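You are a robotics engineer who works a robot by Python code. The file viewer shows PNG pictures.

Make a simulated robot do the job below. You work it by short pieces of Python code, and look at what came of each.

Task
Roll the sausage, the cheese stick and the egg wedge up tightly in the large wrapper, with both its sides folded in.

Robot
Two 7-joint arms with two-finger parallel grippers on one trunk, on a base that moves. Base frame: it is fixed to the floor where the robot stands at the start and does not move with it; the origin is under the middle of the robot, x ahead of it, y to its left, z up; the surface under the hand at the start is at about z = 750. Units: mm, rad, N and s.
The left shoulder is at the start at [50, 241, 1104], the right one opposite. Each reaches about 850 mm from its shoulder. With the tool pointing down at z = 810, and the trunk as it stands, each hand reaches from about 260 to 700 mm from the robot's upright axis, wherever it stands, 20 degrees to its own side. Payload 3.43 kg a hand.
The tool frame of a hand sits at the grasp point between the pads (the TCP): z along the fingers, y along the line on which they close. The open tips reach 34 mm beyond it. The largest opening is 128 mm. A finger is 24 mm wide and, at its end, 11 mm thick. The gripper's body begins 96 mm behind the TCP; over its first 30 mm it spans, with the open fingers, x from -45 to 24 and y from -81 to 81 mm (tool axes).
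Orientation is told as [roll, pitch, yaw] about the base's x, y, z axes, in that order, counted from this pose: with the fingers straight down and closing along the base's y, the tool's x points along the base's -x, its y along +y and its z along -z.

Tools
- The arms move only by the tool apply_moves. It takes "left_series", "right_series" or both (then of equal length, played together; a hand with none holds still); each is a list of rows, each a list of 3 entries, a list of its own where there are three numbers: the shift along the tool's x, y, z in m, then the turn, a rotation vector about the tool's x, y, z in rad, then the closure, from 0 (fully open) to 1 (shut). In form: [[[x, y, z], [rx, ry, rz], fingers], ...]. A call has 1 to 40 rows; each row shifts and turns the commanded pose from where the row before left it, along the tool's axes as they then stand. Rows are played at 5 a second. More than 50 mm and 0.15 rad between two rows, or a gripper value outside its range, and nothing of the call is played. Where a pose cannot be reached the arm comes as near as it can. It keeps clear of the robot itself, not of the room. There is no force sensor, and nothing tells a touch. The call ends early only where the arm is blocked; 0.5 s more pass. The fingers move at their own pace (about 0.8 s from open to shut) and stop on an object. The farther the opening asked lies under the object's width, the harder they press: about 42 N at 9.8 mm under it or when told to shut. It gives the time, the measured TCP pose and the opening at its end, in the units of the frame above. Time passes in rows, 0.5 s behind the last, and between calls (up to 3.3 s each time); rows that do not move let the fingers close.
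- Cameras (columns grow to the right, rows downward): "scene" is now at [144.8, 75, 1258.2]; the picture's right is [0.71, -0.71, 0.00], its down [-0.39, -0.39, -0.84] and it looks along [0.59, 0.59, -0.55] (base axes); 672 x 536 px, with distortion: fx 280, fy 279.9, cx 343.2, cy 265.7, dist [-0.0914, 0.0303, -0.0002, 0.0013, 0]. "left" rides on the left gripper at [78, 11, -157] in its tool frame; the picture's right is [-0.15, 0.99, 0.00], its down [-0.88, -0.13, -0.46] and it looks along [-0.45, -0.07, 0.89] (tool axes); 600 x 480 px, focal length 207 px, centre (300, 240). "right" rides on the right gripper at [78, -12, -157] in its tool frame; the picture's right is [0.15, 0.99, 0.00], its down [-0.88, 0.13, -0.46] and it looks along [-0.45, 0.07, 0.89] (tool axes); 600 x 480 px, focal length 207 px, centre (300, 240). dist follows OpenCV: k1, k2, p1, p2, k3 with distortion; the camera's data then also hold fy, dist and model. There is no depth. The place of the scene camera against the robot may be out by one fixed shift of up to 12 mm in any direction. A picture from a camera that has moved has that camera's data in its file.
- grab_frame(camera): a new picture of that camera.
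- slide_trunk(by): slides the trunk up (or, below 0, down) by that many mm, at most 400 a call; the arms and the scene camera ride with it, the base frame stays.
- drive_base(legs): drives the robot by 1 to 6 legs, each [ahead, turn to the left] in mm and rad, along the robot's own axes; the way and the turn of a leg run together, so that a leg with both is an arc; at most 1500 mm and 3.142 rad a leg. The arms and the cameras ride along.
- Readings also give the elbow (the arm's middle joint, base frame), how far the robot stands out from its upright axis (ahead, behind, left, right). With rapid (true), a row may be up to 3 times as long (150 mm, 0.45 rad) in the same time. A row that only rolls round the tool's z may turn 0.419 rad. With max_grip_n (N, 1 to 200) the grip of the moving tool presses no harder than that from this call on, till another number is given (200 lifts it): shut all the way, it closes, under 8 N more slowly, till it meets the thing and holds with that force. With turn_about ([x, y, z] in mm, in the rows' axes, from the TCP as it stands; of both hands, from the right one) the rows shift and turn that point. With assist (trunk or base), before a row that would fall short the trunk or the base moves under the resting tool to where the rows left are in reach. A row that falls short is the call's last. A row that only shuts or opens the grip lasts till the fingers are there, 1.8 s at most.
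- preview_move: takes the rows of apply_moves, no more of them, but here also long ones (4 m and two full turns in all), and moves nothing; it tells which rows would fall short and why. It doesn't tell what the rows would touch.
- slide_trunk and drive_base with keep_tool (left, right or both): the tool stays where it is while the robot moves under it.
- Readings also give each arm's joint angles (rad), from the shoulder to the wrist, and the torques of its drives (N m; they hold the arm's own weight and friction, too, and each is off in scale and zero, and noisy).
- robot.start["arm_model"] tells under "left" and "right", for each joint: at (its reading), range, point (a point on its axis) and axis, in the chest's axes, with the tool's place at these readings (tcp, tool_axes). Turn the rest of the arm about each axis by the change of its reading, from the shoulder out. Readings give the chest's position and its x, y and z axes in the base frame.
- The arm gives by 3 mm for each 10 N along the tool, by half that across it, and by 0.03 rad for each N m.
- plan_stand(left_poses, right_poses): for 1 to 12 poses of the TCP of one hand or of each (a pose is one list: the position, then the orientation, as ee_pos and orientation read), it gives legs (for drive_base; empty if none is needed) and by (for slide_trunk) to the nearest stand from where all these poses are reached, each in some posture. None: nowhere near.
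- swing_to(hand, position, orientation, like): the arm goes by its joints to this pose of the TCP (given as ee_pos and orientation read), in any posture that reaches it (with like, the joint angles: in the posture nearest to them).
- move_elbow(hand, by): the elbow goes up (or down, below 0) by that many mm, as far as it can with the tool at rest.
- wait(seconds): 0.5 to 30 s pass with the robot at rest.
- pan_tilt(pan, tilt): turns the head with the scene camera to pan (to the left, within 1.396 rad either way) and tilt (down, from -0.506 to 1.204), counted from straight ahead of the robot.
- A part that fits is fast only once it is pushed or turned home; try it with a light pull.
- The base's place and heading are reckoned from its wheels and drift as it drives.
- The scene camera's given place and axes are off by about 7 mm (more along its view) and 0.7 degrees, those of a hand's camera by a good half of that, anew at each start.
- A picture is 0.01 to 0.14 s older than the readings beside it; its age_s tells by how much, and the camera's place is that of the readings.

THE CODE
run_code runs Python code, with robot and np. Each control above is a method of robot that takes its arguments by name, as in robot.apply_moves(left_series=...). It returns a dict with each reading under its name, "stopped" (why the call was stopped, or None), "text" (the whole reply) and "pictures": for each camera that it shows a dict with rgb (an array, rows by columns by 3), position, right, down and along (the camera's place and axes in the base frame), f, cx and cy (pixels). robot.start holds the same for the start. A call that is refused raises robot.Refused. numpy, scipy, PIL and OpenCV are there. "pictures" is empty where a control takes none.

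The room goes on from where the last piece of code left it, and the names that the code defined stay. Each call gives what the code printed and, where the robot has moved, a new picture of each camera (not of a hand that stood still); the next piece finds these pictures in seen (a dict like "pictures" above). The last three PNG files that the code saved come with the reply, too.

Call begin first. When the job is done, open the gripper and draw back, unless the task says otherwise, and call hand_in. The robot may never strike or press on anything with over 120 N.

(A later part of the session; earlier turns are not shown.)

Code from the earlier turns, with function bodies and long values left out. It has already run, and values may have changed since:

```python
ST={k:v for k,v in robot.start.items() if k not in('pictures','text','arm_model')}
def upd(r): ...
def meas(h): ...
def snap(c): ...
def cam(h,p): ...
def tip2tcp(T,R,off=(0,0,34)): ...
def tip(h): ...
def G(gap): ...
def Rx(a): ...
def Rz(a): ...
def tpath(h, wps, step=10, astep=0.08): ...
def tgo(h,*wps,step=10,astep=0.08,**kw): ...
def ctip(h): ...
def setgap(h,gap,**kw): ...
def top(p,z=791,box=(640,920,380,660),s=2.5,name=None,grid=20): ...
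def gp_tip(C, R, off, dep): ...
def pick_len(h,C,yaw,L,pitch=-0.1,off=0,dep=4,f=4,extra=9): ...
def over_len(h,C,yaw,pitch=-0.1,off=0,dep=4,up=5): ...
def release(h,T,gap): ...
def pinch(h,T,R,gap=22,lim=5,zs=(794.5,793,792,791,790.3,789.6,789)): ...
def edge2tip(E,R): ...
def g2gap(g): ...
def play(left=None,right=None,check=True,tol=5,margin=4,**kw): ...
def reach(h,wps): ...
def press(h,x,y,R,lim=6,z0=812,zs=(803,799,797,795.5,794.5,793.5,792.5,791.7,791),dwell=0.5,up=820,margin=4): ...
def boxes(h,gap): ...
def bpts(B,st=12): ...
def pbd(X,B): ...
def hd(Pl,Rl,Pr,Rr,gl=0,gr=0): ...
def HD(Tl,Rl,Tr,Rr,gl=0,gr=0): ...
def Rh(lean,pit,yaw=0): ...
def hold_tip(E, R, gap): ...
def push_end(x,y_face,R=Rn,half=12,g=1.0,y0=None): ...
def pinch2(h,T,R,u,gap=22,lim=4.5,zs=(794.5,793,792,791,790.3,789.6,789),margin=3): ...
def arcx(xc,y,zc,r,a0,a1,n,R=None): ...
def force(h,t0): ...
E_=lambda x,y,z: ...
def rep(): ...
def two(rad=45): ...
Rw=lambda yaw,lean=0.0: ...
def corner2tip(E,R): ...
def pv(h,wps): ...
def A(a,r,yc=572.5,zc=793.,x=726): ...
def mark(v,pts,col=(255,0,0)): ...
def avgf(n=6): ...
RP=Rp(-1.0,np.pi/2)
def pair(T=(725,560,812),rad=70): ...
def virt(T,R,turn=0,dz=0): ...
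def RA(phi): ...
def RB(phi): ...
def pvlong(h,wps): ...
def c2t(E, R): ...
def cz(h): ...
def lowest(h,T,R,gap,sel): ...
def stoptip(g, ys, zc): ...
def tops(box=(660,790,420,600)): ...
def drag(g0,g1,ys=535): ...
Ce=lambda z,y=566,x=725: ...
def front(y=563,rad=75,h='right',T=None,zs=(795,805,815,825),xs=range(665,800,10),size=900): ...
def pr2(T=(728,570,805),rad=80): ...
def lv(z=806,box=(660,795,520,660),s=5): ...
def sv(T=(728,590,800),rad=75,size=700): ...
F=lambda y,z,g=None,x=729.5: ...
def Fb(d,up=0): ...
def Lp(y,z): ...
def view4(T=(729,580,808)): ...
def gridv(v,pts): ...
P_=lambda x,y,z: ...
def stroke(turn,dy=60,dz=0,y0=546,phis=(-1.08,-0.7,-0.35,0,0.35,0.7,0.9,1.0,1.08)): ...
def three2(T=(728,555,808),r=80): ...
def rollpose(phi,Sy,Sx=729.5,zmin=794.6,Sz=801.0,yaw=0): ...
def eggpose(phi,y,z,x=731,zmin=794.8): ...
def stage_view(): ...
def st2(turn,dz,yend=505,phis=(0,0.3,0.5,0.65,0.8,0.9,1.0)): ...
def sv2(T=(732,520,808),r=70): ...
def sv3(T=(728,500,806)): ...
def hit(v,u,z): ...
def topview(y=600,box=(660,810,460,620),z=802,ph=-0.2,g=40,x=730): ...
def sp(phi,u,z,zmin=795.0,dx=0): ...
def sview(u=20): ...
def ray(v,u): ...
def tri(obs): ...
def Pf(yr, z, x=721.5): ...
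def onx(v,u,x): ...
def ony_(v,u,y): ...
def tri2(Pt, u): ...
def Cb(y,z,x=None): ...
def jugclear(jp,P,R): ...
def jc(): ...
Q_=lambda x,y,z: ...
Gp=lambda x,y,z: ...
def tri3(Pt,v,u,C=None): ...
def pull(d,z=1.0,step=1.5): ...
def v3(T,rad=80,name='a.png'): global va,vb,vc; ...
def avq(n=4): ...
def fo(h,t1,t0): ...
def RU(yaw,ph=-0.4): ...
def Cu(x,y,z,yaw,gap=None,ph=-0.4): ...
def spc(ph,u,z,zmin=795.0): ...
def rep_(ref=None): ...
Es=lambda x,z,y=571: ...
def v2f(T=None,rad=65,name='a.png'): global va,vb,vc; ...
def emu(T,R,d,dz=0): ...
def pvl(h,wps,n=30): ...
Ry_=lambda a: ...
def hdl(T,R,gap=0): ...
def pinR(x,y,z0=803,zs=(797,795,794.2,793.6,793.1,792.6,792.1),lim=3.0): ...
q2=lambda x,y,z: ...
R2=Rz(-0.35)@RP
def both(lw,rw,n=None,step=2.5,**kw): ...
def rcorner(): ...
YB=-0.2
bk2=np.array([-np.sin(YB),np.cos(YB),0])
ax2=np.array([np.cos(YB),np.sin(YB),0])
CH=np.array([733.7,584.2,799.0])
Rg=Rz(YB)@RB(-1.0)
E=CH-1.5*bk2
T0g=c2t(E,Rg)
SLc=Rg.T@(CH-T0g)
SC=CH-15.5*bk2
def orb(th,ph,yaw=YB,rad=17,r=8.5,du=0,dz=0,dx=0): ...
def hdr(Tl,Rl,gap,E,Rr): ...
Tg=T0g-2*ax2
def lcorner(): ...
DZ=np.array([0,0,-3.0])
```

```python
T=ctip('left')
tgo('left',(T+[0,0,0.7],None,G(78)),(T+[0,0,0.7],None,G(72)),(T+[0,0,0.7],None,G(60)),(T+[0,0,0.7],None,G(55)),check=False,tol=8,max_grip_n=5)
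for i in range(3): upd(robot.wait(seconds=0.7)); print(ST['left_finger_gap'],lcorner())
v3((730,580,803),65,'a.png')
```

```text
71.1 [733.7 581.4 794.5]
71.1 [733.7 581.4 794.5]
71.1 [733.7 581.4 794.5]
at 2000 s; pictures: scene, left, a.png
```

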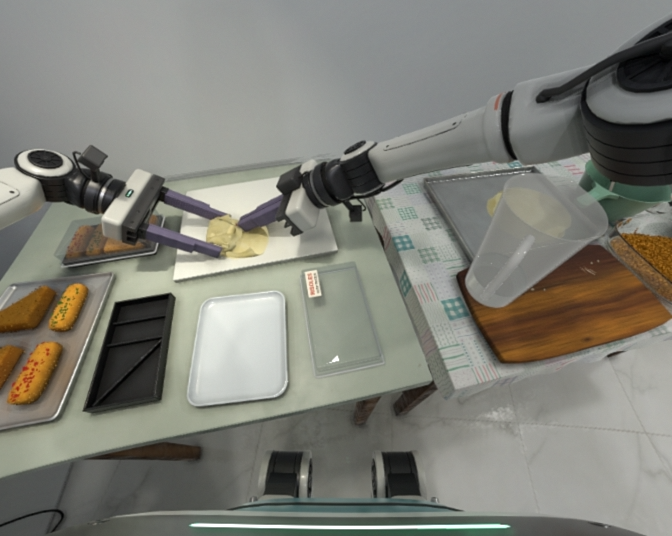

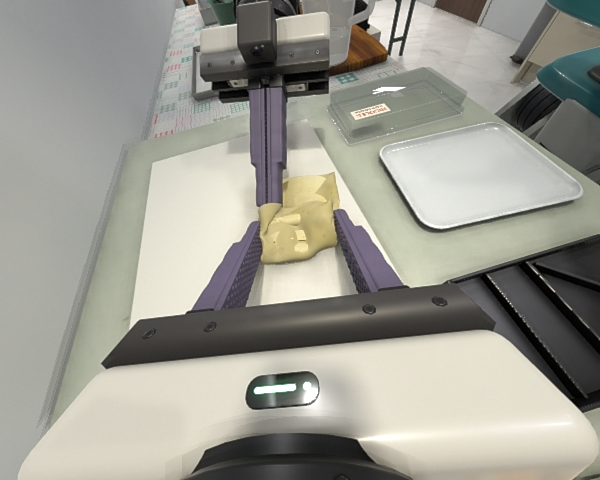

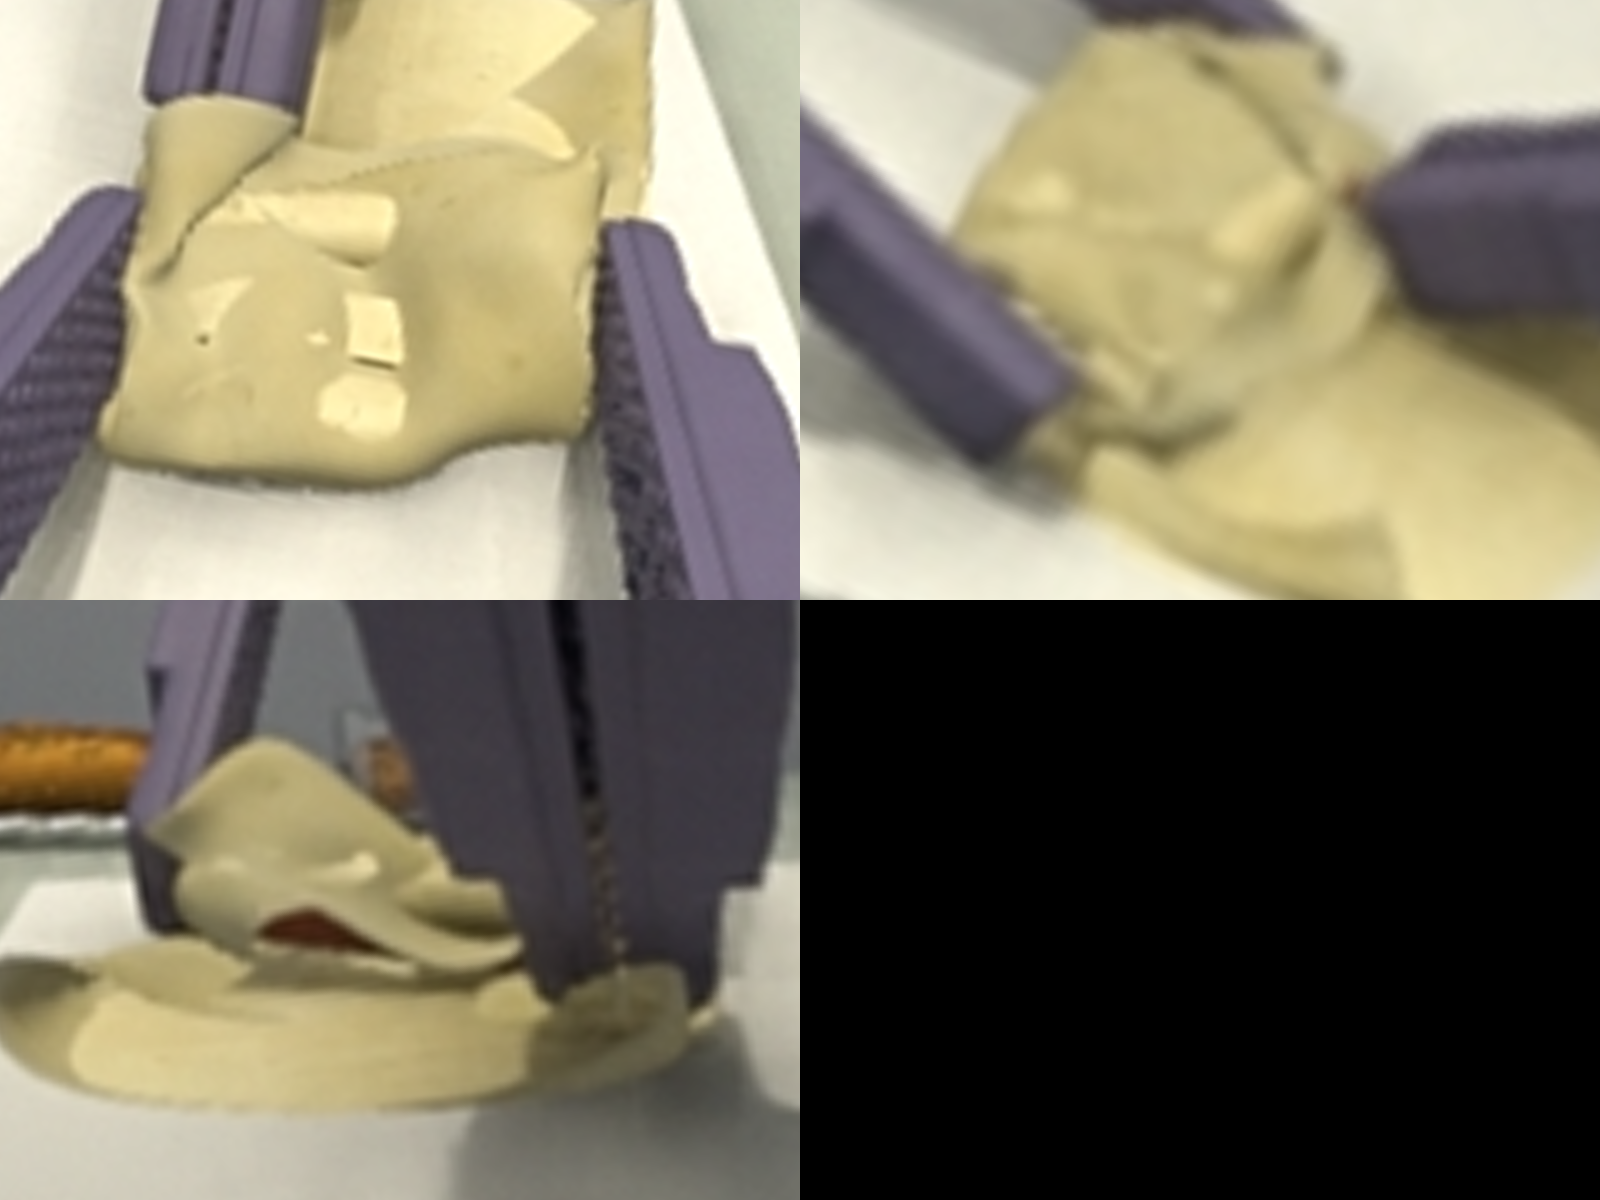

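```python
v3((695,540,800),55,'a.png')
pl=cam('left',snap('left')); top(pl,800,(655,805,485,630),5.5,None,10).save('b.png')
```

```text
at 2000 s; pictures: a.png, b.png
```

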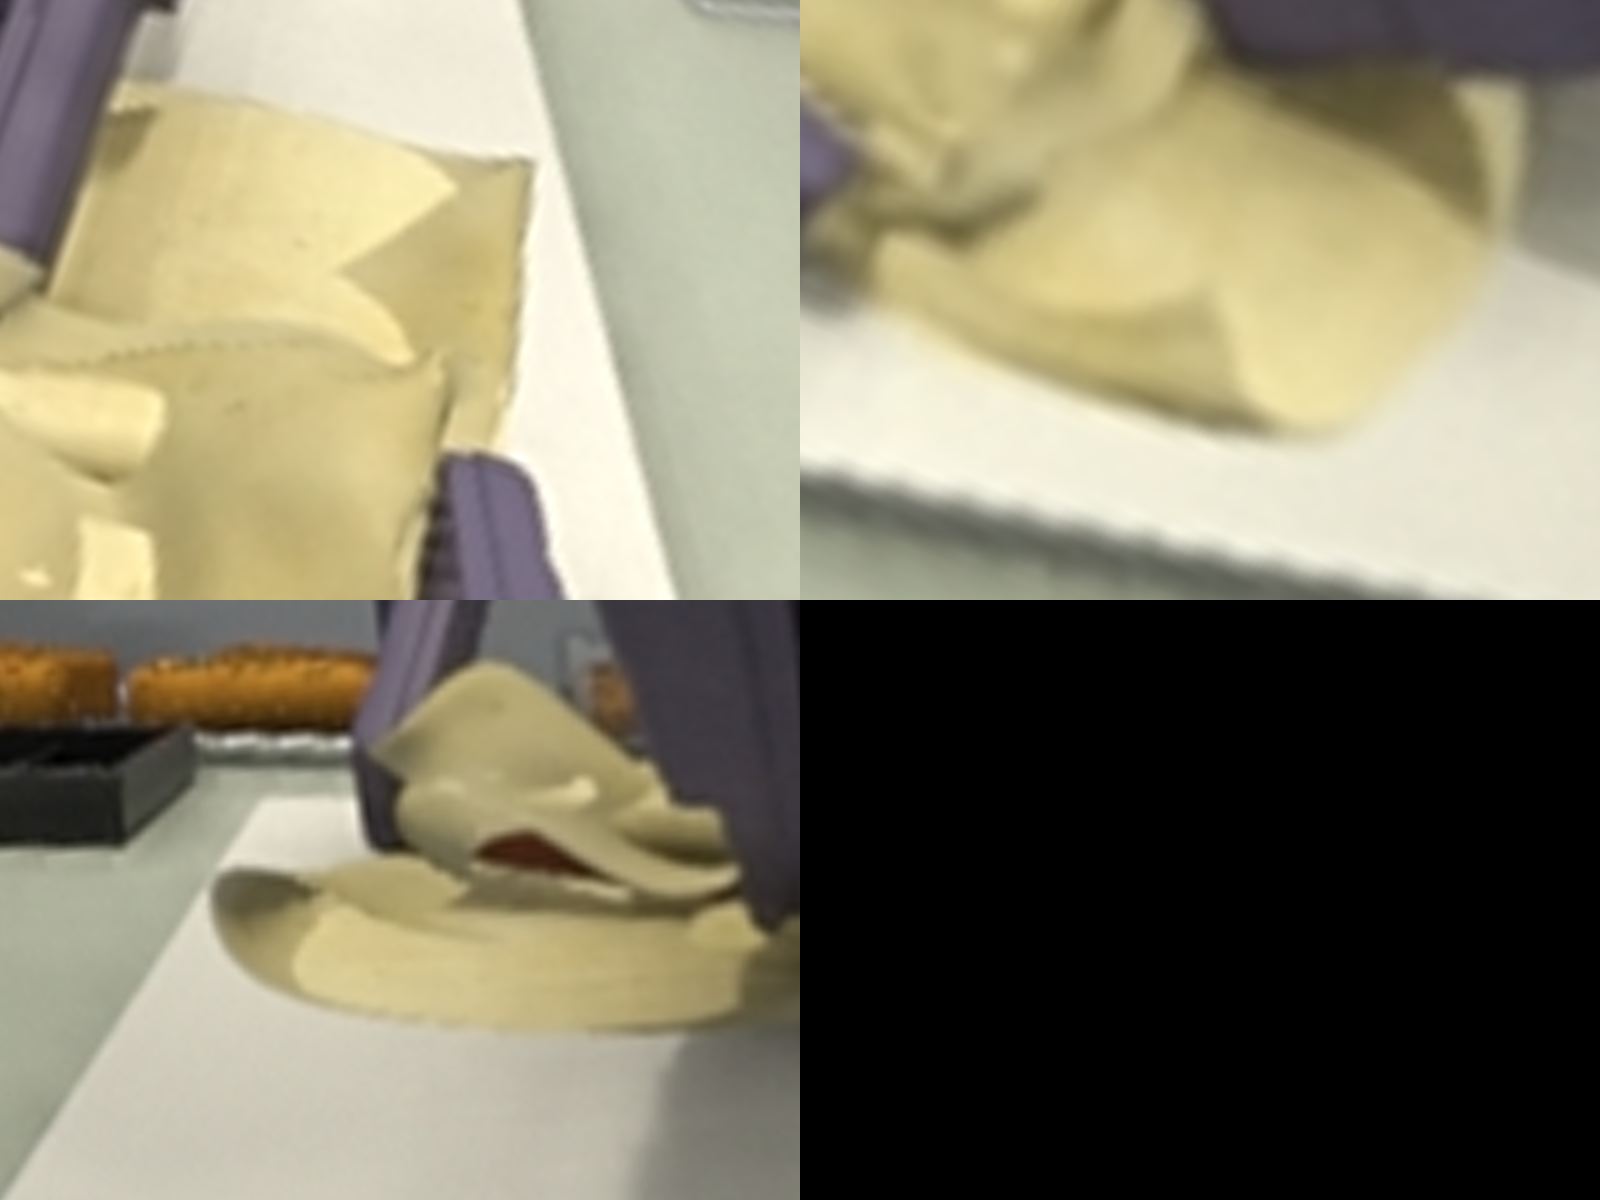

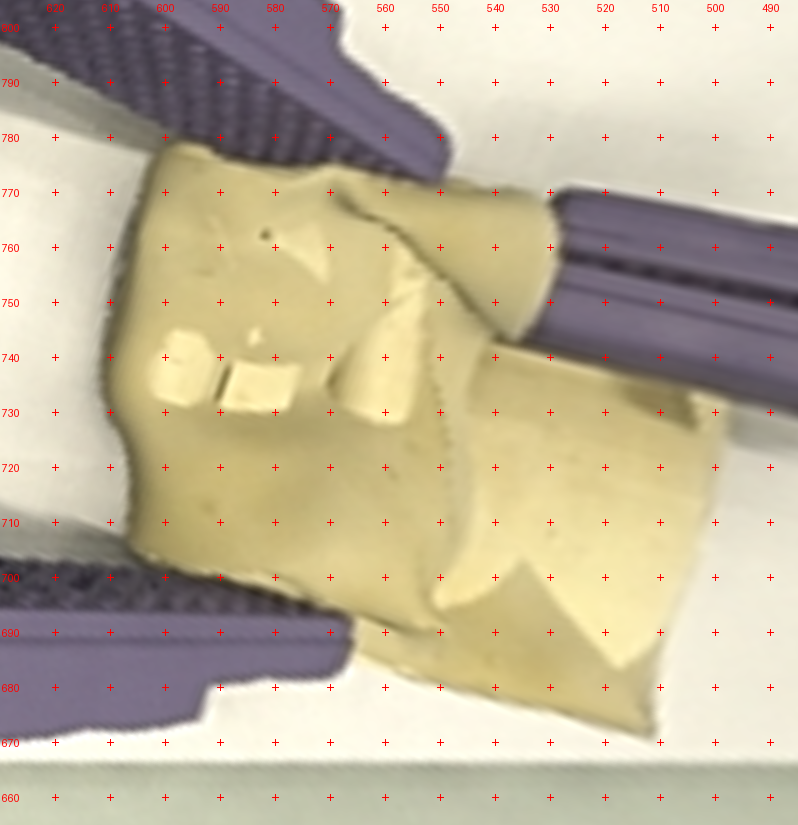

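```python
Pm,Rm=meas('left'); Tm=tip('left'); CH=np.array([733.7,583.7,799.0]); SLc=Rm.T@(CH-Tm); print(SLc,Tm,ctip('left'))
SC=CH-15.5*bk2; SC[2]=800.5
def chz(): P,R=meas('left'); return np.round(tip('left')+R@SLc,1)
def go_orb(lst,step=2,**kw):
    w=[orb(np.radians(t),ph,**k)[0] for t,ph,k in lst]
    tgo('left',*w,step=step,astep=0.06,margin=2,**kw); upd(robot.wait(seconds=0.5))
    print('cheese',chz(),'aim',np.round(orb(np.radians(lst[-1][0]),lst[-1][1],**lst[-1][2])[1],1),'gap',ST['left_finger_gap'])
a0,b0=avq(2)
go_orb([(10,-0.85,dict(rad=15.8)),(25,-0.62,dict(rad=16.3)),(45,-0.35,dict(rad=17))])
a1,b1=avq(2); print(fo('right',b1,b0))
v3((728,565,808),65,'a.png')
```

```text
[-9.405  0.49  -4.252] [732.477 575.162 804.691] [732.114 576.376 802.798]
cheese [733.8 573.4 813.4] aim [731.7 573.7 812.5] gap 71.1
[ 0.69  0.62 -0.85]
at 2005 s; pictures: scene, left, a.png
```

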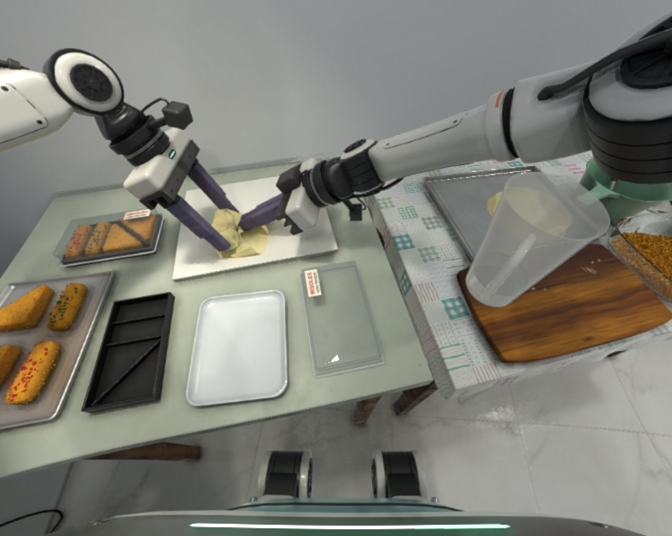

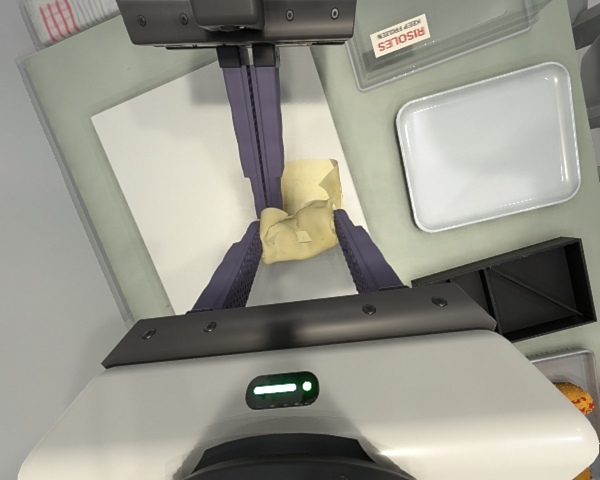

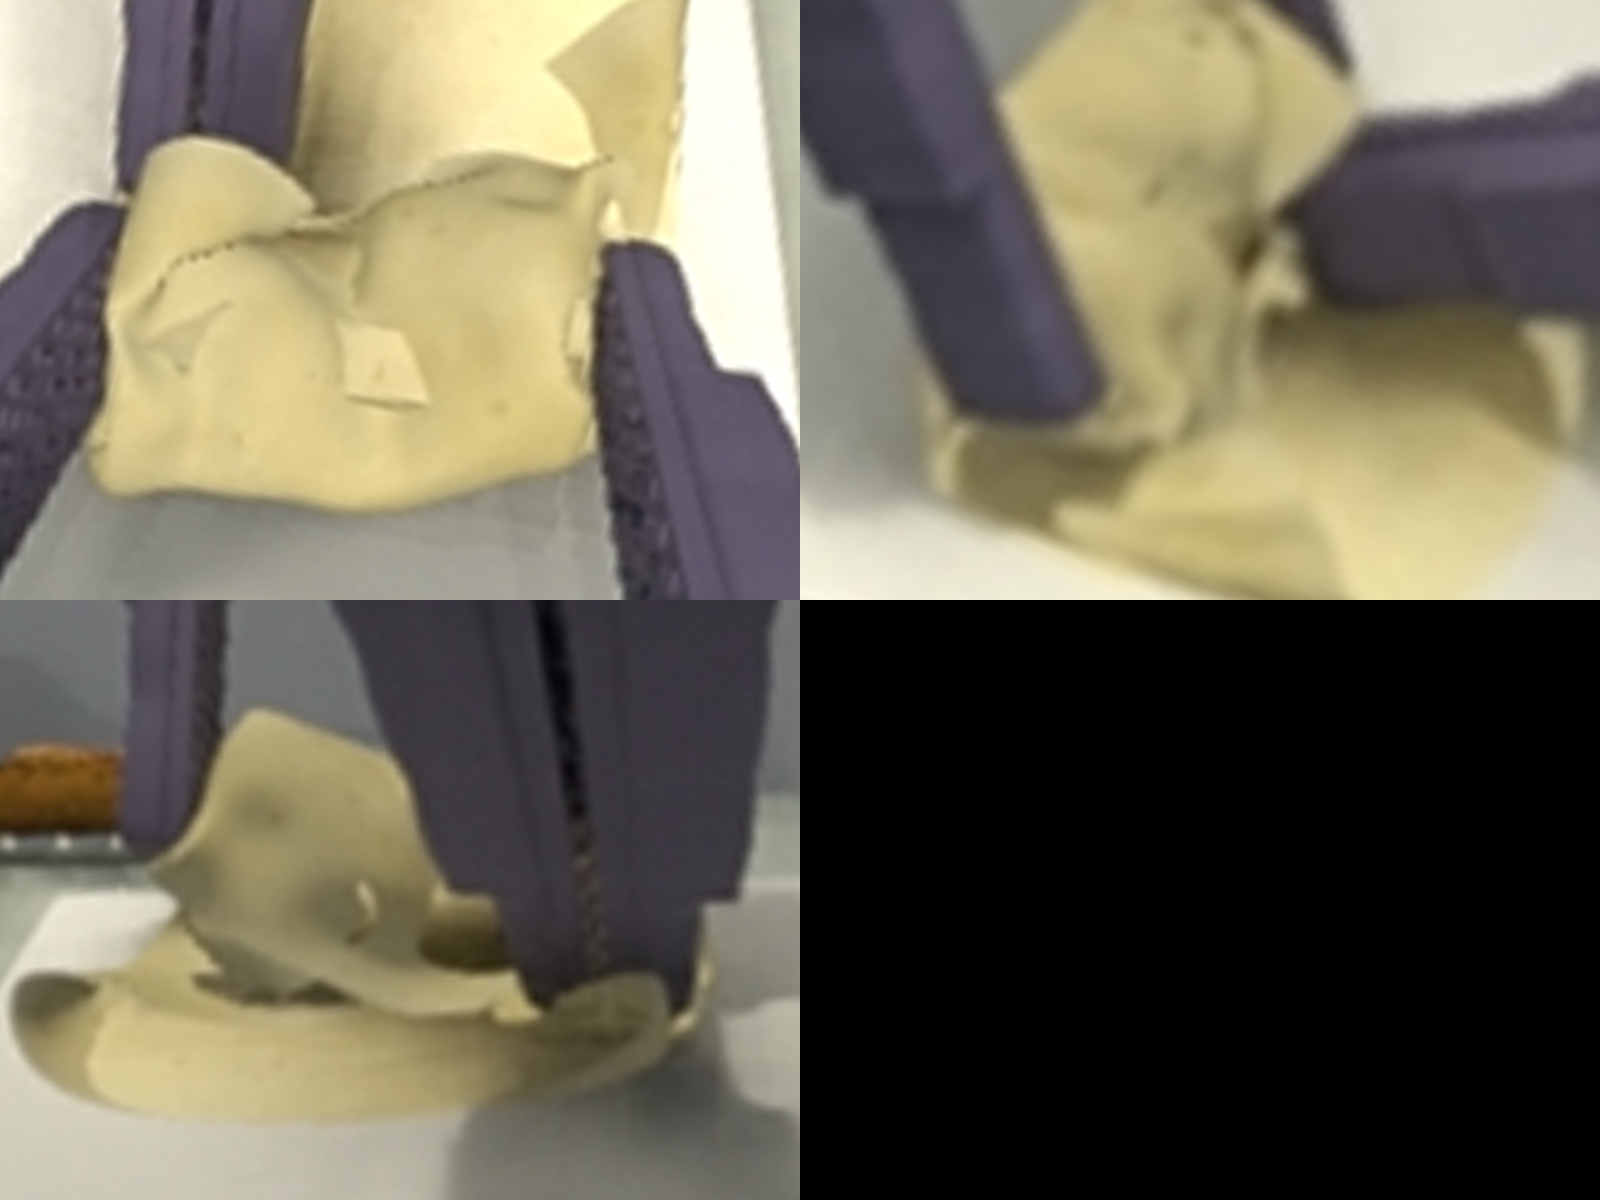

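```python
tgo('right',q2(753,536,795.5),step=1.5,check=False,tol=8,margin=1); upd(robot.wait(seconds=0.5)); print(rcorner())
tgo('right',q2(749,529,795.5),q2(746,523,795),step=2,check=False,tol=8,margin=1); upd(robot.wait(seconds=0.5)); print(rcorner())
v3((735,550,805),60,'a.png')
```

```text
Traceback (most recent call last):
  File "code410", line 1, in <module>
    tgo('right',q2(753,536,795.5),step=1.5,check=False,tol=8,margin=1); upd(robot.wait(seconds=0.5)); print(rcorner())
    ~~~^^^^^^^^^^^^^^^^^^^^^^^^^^^^^^^^^^^^^^^^^^^^^^^^^^^^^^^^^^^^^^^
  File "code30", line 14, in tgo
    def tgo(h,*wps,step=10,astep=0.08,**kw): return play(**{h:tpath(h,wps,step,astep)},**kw)
                                                    ~~~~^^^^^^^^^^^^^^^^^^^^^^^^^^^^^^^^^^^^
  File "code108", line 14, in play
    if d<margin and d<d0-0.5: raise RuntimeError('hands too near: %.1f at row %d'%(d,i))
                              ^^^^^^^^^^^^^^^^^^^^^^^^^^^^^^^^^^^^^^^^^^^^^^^^^^^^^^^^^^
RuntimeError: hands too near: 0.3 at row 1
at 2005 s; pictures: none, as the robot has not moved
```

```python
tgo('right',q2(752.5,535,794.5),step=4,check=False,tol=8,margin=0.1); upd(robot.wait(seconds=0.5)); print(rcorner())
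tgo('right',q2(749,529,795.5),q2(746,523,795),step=2,check=False,tol=8,margin=0.1); upd(robot.wait(seconds=0.5)); print(rcorner())
v3((735,550,805),60,'a.png')
```

```text
[751.9 533.6 796.1]
[746.2 523.8 796.2]
at 2009 s; pictures: scene, right, a.png
```

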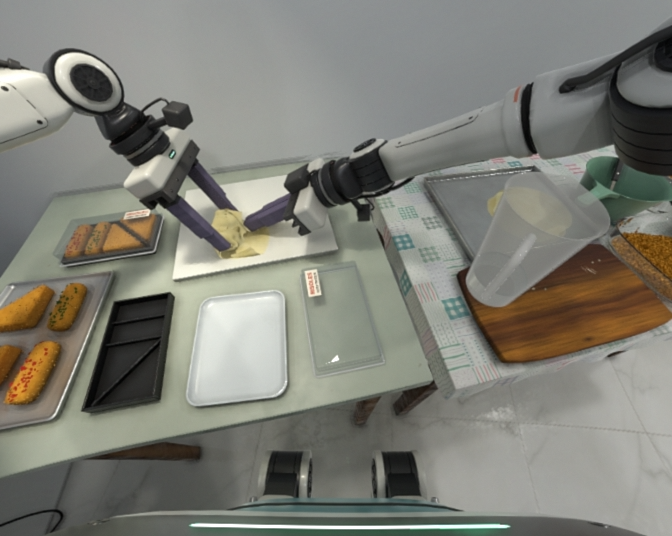

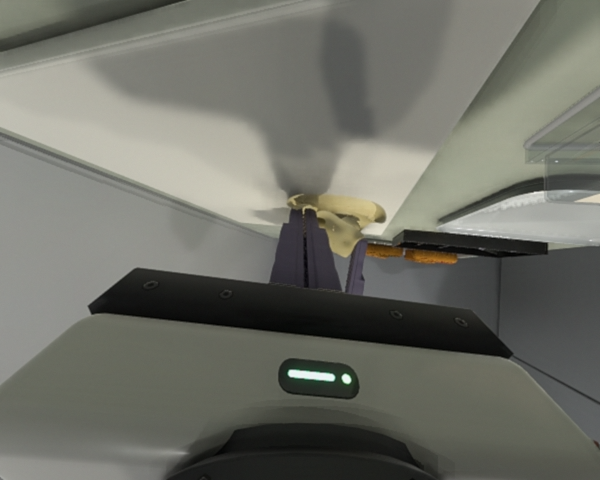

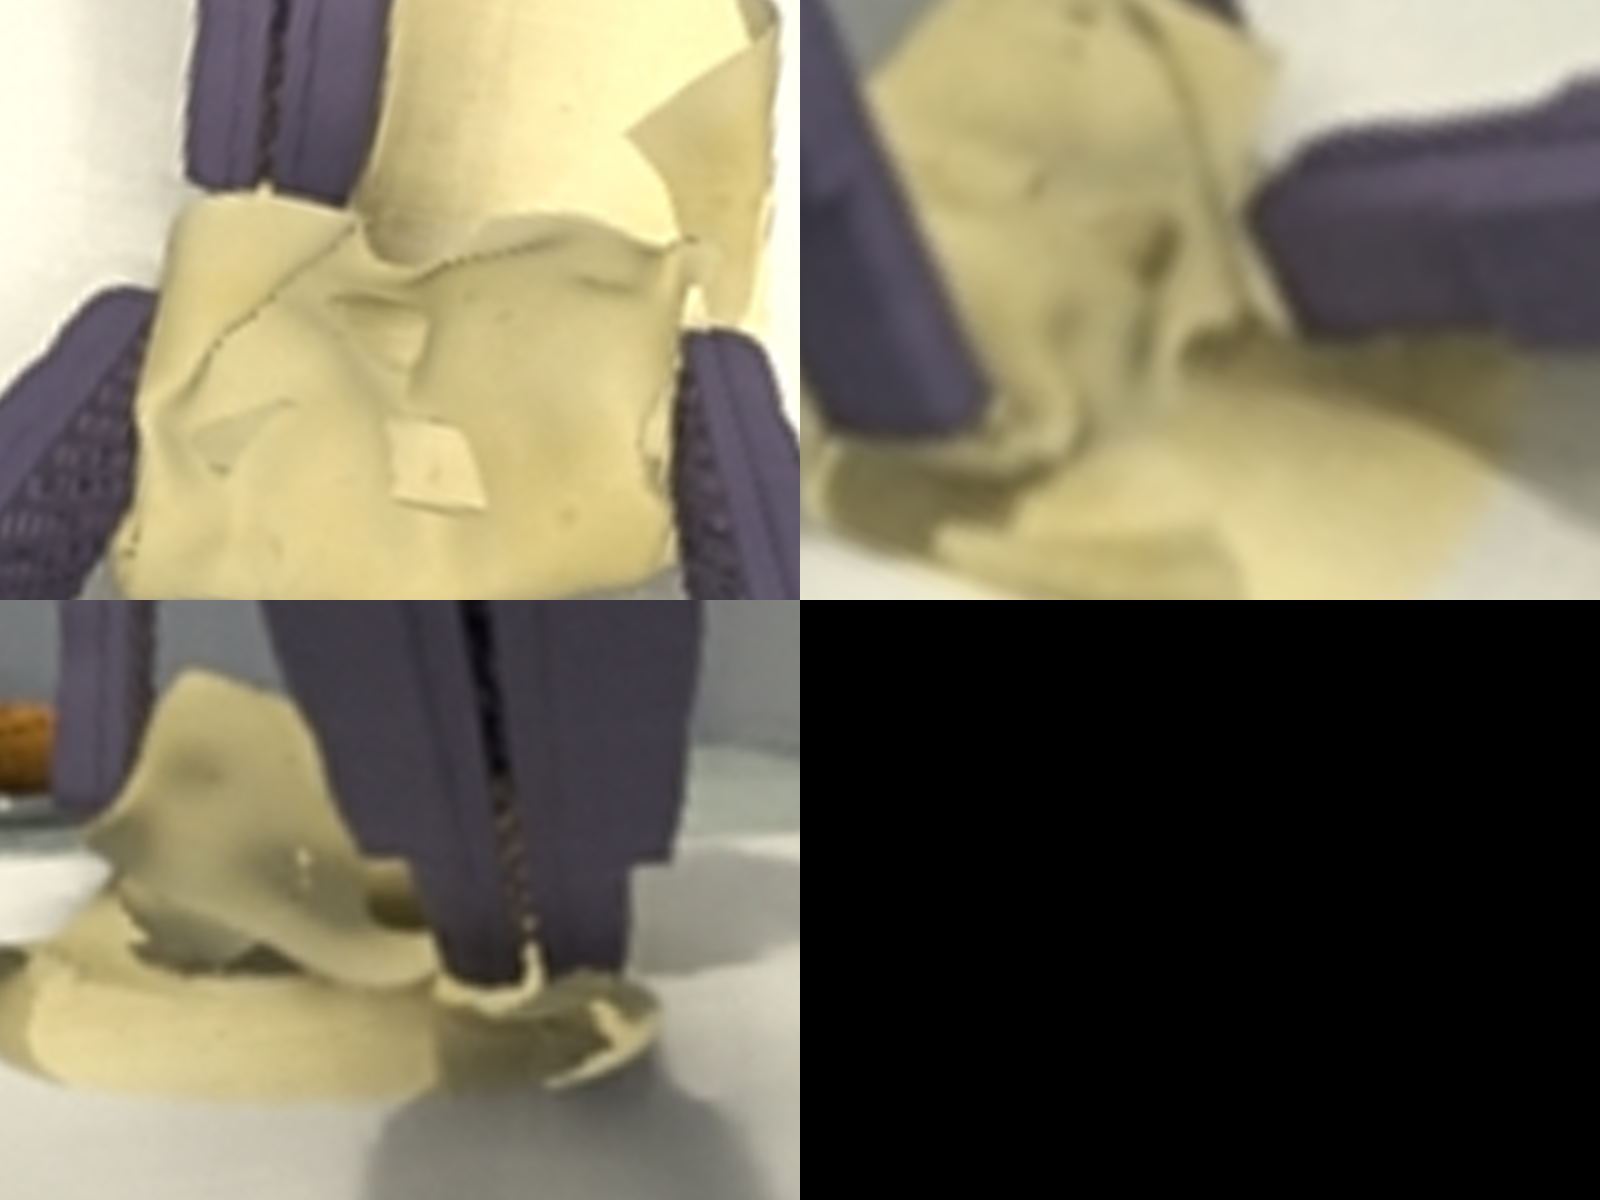

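```python
def repin(x,y,zs=(793.6,792.8,792.1,791.5),lim=2.5):
    a0,b0=avq(1)
    for z in zs:
        tgo('right',q2(x,y,z),step=2,check=False,tol=8,margin=0.1); a1,b1=avq(1); f=fo('right',b1,b0)
        if -f[2]>lim: break
    print('pin',z,rcorner(),f)
repin(746,523)
a0,b0=avq(2)
go_orb([(65,-0.15,dict(rad=17.5,yaw=-0.19)),(90,0.03,dict(rad=18,yaw=-0.18))])
a1,b1=avq(2); print(fo('right',b1,b0))
v3((728,550,808),65,'a.png')
```

```text
pin 791.5 [746.  523.8 793.7] [-1.05 -1.5  -3.83]
Traceback (most recent call last):
  File "code412", line 9, in <module>
    go_orb([(65,-0.15,dict(rad=17.5,yaw=-0.19)),(90,0.03,dict(rad=18,yaw=-0.18))])
    ~~~~~~^^^^^^^^^^^^^^^^^^^^^^^^^^^^^^^^^^^^^^^^^^^^^^^^^^^^^^^^^^^^^^^^^^^^^^^^
  File "code409", line 6, in go_orb
    tgo('left',*w,step=step,astep=0.06,margin=2,**kw); upd(robot.wait(seconds=0.5))
    ~~~^^^^^^^^^^^^^^^^^^^^^^^^^^^^^^^^^^^^^^^^^^^^^^
  File "code30", line 14, in tgo
    def tgo(h,*wps,step=10,astep=0.08,**kw): return play(**{h:tpath(h,wps,step,astep)},**kw)
                                                    ~~~~^^^^^^^^^^^^^^^^^^^^^^^^^^^^^^^^^^^^
  File "code108", line 14, in play
    if d<margin and d<d0-0.5: raise RuntimeError('hands too near: %.1f at row %d'%(d,i))
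                              ^^^^^^^^^^^^^^^^^^^^^^^^^^^^^^^^^^^^^^^^^^^^^^^^^^^^^^^^^^
RuntimeError: hands too near: 1.3 at row 7
at 2014 s; pictures: scene
```

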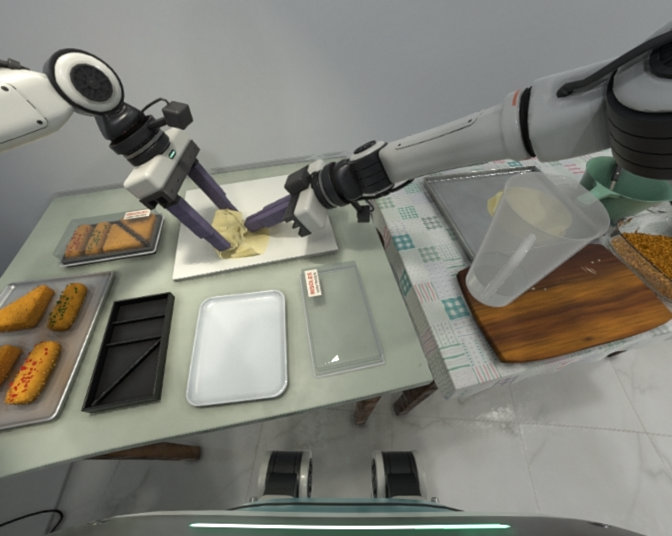

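```python
for yaw in (-0.18,-0.12,-0.07):
    for dx in (0,3,6):
        o=[]
        for t,ph,E in ((65,-0.15,(746,523,794)),(90,0.03,(746,523,794)),(135,0.08,(740,509,794)),(180,0.08,(738,502,794))):
            (T,R),C=orb(np.radians(t),ph,yaw=yaw,rad=18,dx=dx); o.append(float(hdr(T,R,71,E,R2)))
        print(yaw,dx,o,np.round(C,1))
```

```text
-0.18 0 [7.3, -0.5, 2.6, 2.8] [722.6 524.5 800.5]
-0.18 3 [8.3, 2.1, 5.5, 4.0] [725.6 524.5 800.5]
-0.18 6 [10.0, 5.1, 8.5, 6.4] [728.6 524.5 800.5]
-0.12 0 [9.6, 1.1, 5.4, 6.2] [725.3 524.1 800.5]
-0.12 3 [10.8, 4.1, 8.4, 8.5] [728.3 524.1 800.5]
-0.12 6 [12.5, 7.1, 11.4, 11.1] [731.3 524.1 800.5]
-0.07 0 [11.7, 2.9, 7.8, 9.3] [727.5 523.9 800.5]
-0.07 3 [12.9, 5.9, 10.8, 12.3] [730.5 523.9 800.5]
-0.07 6 [14.7, 8.9, 13.8, 15.1] [733.5 523.9 800.5]
at 2014 s; pictures: none, as the robot has not moved
```

```python
a0,b0=avq(2)
go_orb([(65,-0.15,dict(rad=17.5,yaw=-0.16,dx=2)),(90,0.03,dict(rad=18,yaw=-0.12,dx=3))])
a1,b1=avq(2); print(fo('right',b1,b0))
v3((728,550,808),65,'a.png')
```

```text
Traceback (most recent call last):
  File "code414", line 2, in <module>
    go_orb([(65,-0.15,dict(rad=17.5,yaw=-0.16,dx=2)),(90,0.03,dict(rad=18,yaw=-0.12,dx=3))])
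    ~~~~~~^^^^^^^^^^^^^^^^^^^^^^^^^^^^^^^^^^^^^^^^^^^^^^^^^^^^^^^^^^^^^^^^^^^^^^^^^^^^^^^^^^
  File "code409", line 6, in go_orb
    tgo('left',*w,step=step,astep=0.06,margin=2,**kw); upd(robot.wait(seconds=0.5))
    ~~~^^^^^^^^^^^^^^^^^^^^^^^^^^^^^^^^^^^^^^^^^^^^^^
  File "code30", line 14, in tgo
    def tgo(h,*wps,step=10,astep=0.08,**kw): return play(**{h:tpath(h,wps,step,astep)},**kw)
                                                    ~~~~^^^^^^^^^^^^^^^^^^^^^^^^^^^^^^^^^^^^
  File "code108", line 14, in play
    if d<margin and d<d0-0.5: raise RuntimeError('hands too near: %.1f at row %d'%(d,i))
                              ^^^^^^^^^^^^^^^^^^^^^^^^^^^^^^^^^^^^^^^^^^^^^^^^^^^^^^^^^^
RuntimeError: hands too near: 1.6 at row 8
at 2015 s; pictures: scene
```

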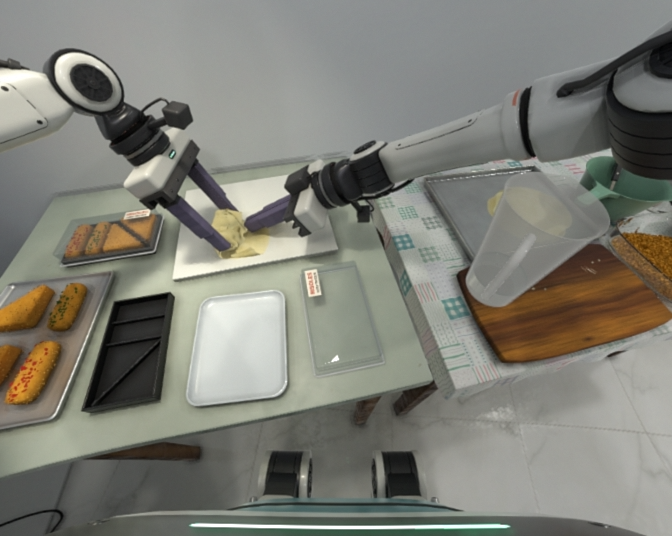

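```python
def go_orb(lst,step=2,**kw):
    w=[orb(np.radians(t),ph,**k)[0] for t,ph,k in lst]
    pts=tpath('left',w,step,0.06); d=min(hd(p[0],p[1],*meas('right'),71,0) for p in pts); print('min gap',round(d,1))
    assert d>1.5
    play(left=pts,margin=-20,**kw); upd(robot.wait(seconds=0.5))
    print('cheese',chz(),'aim',np.round(orb(np.radians(lst[-1][0]),lst[-1][1],**lst[-1][2])[1],1),'gap',ST['left_finger_gap'])
a0,b0=avq(2)
go_orb([(65,-0.15,dict(rad=17.5,yaw=-0.16,dx=2)),(90,0.03,dict(rad=18,yaw=-0.12,dx=3))])
a1,b1=avq(2); print(fo('right',b1,b0))
v3((728,550,808),65,'a.png')
```

```text
min gap 3.9
cheese [732.5 555.2 820.6] aim [732.  555.3 818.5] gap 71.1
[0.5  0.4  0.13]
at 2020 s; pictures: scene, left, a.png
```

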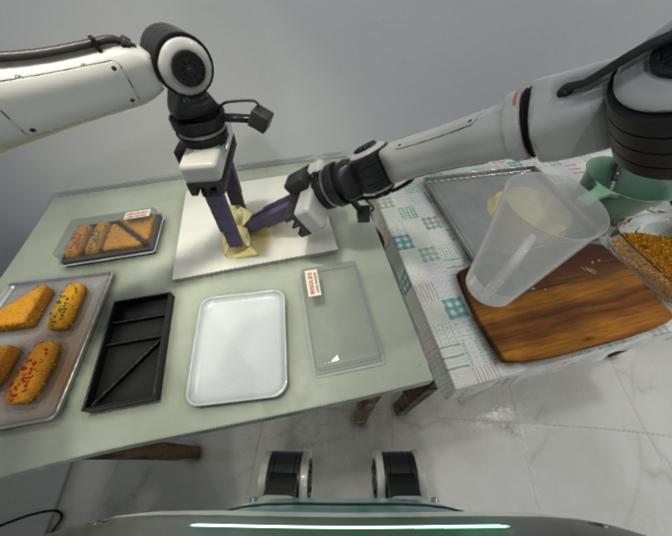

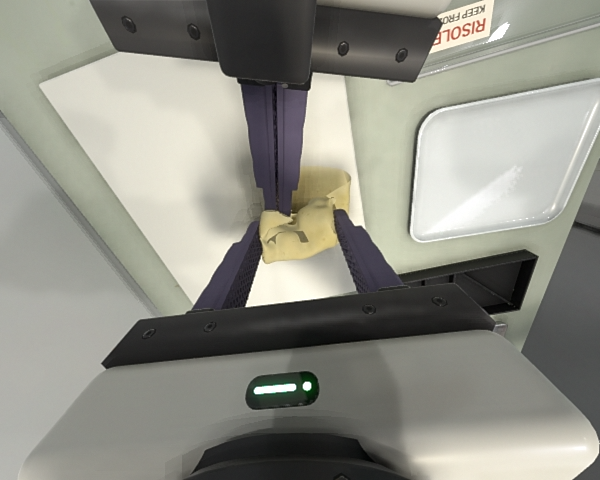

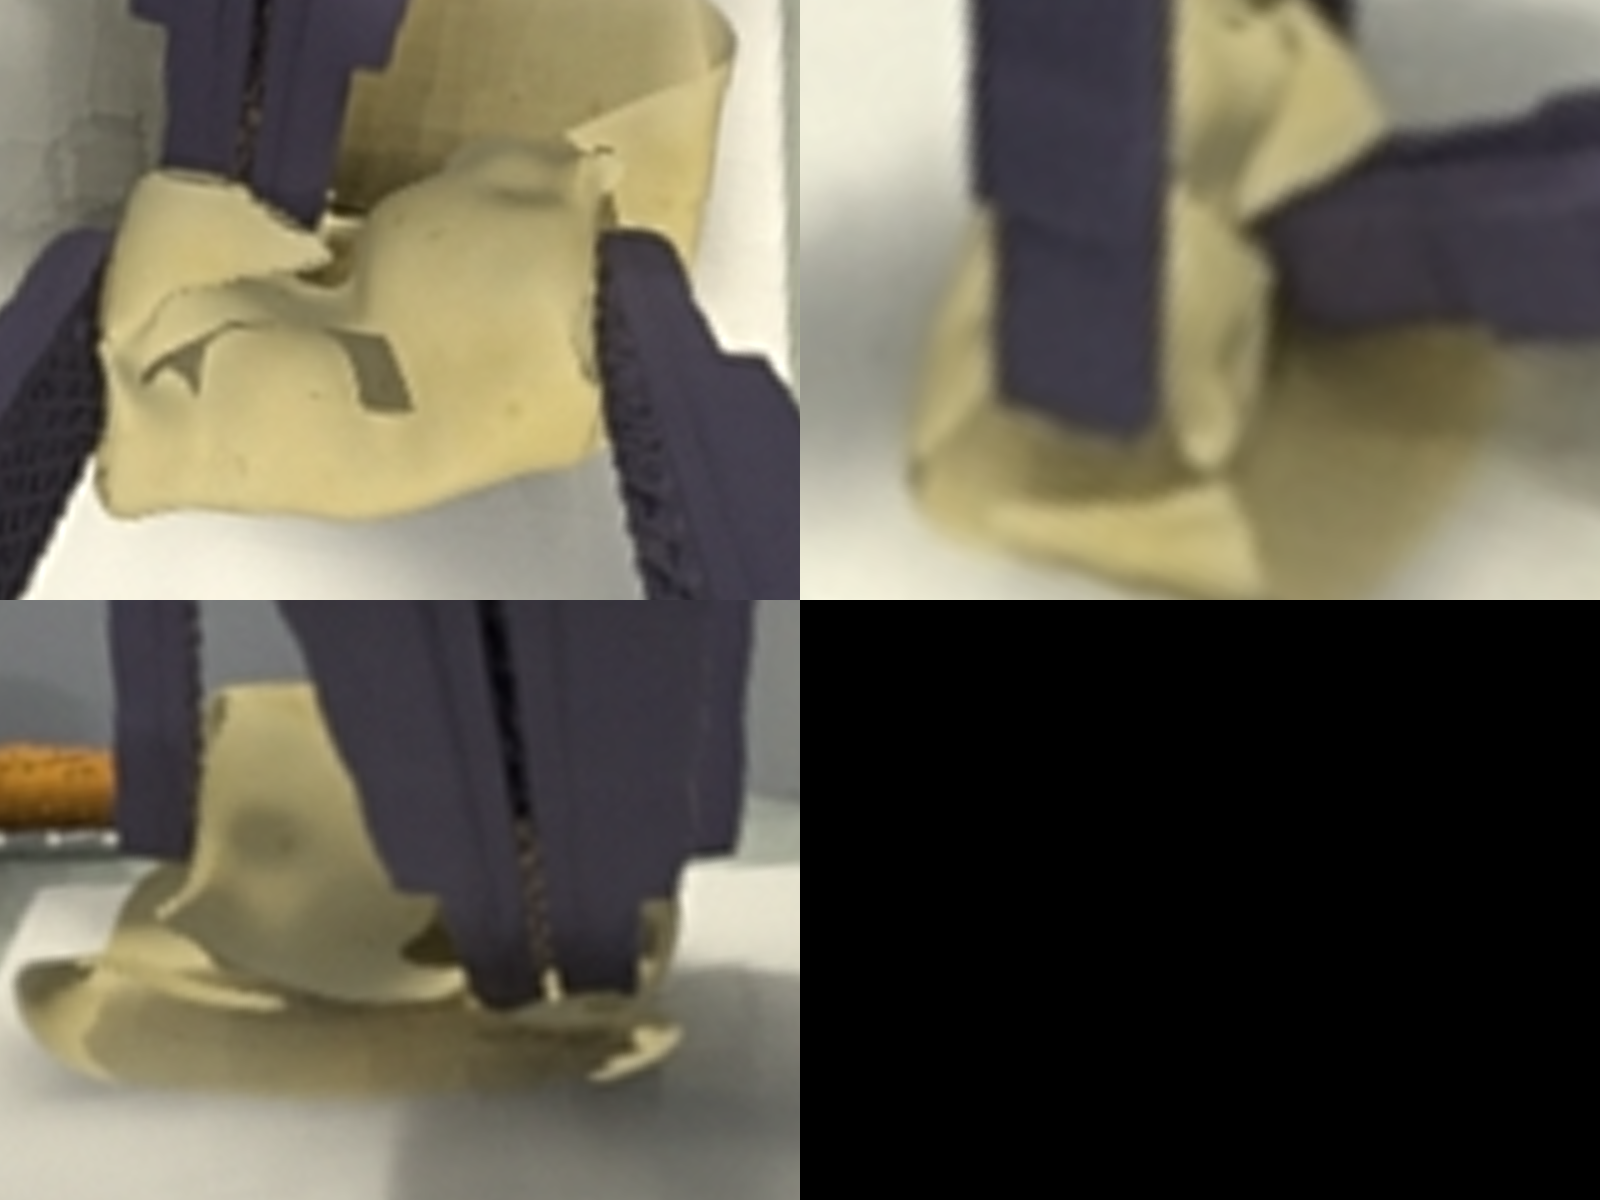

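```python
tgo('right',q2(745.7,522,794.5),step=4,check=False,tol=8,margin=-20); upd(robot.wait(seconds=0.5)); print(rcorner())
tgo('right',q2(745,517,795.3),q2(744,511,795),step=2,check=False,tol=8,margin=-20); upd(robot.wait(seconds=0.5)); print(rcorner())
v3((735,535,805),60,'a.png')
```

```text
[744.8 521.7 794.2]
[743.5 510.2 796. ]
at 2023 s; pictures: scene, right, a.png
```

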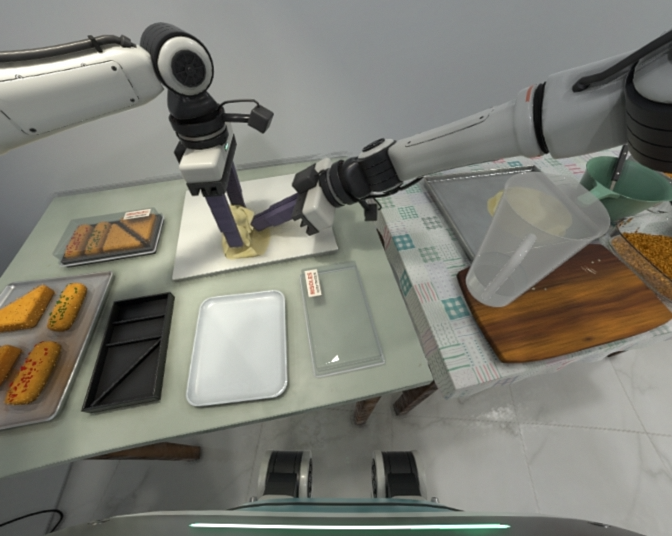

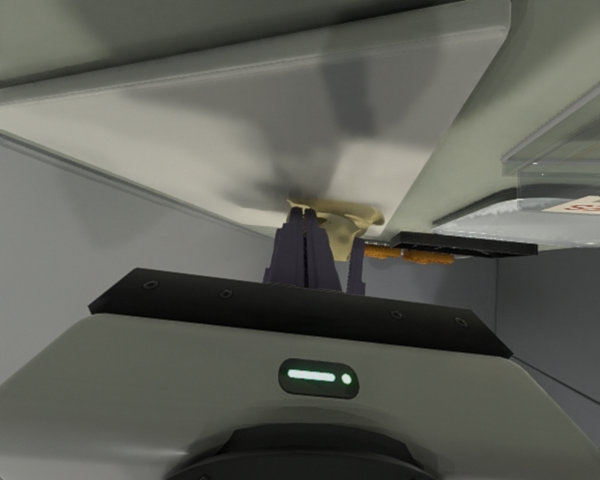

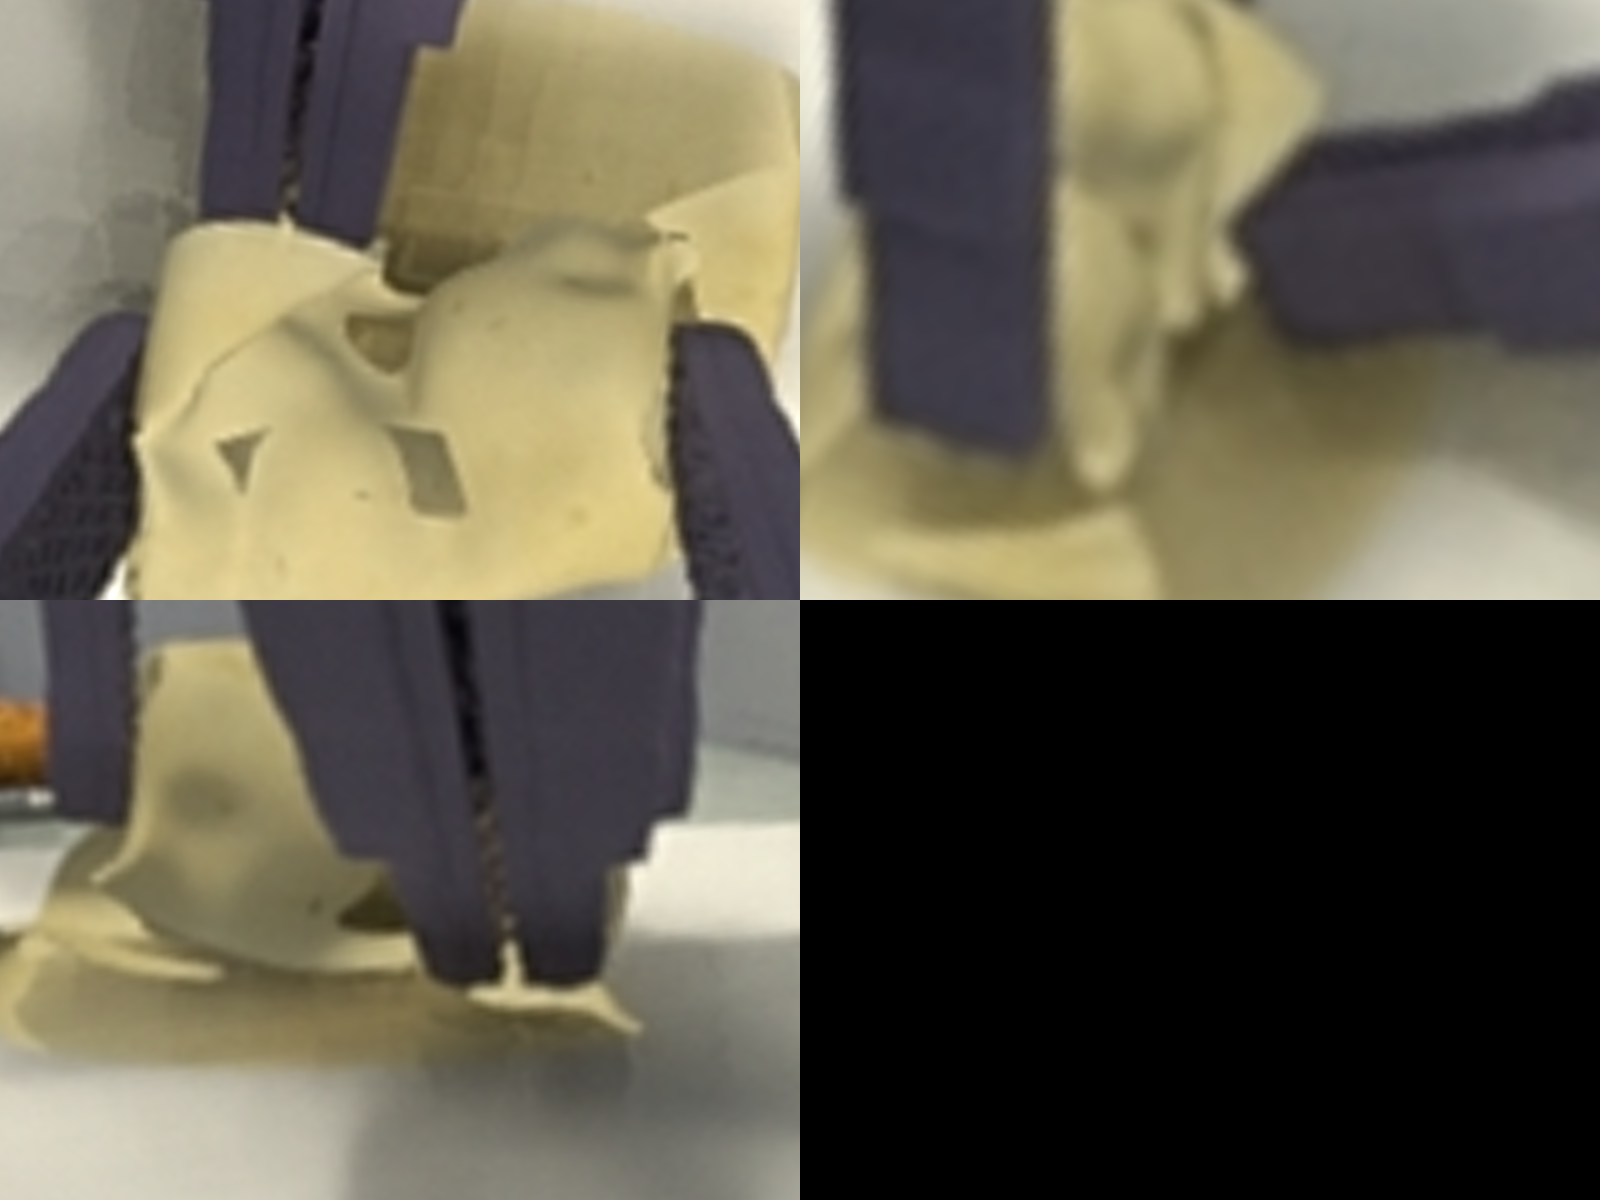

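```python
repin(744,511)
a0,b0=avq(2)
go_orb([(110,0.06,dict(rad=17.5,yaw=-0.12,dx=3.5,dz=-1)),(130,0.08,dict(rad=17.5,yaw=-0.12,dx=4,dz=-1))])
a1,b1=avq(2); print(fo('right',b1,b0))
v3((728,540,808),65,'a.png')
```

```text
pin 791.5 [744.1 511.  793.6] [-0.54 -2.59 -3.4 ]
min gap 5.2
cheese [732.7 536.8 813.9] aim [731.  538.2 812.9] gap 71.1
[0.07 0.44 0.12]
at 2032 s; pictures: scene, left, a.png
```

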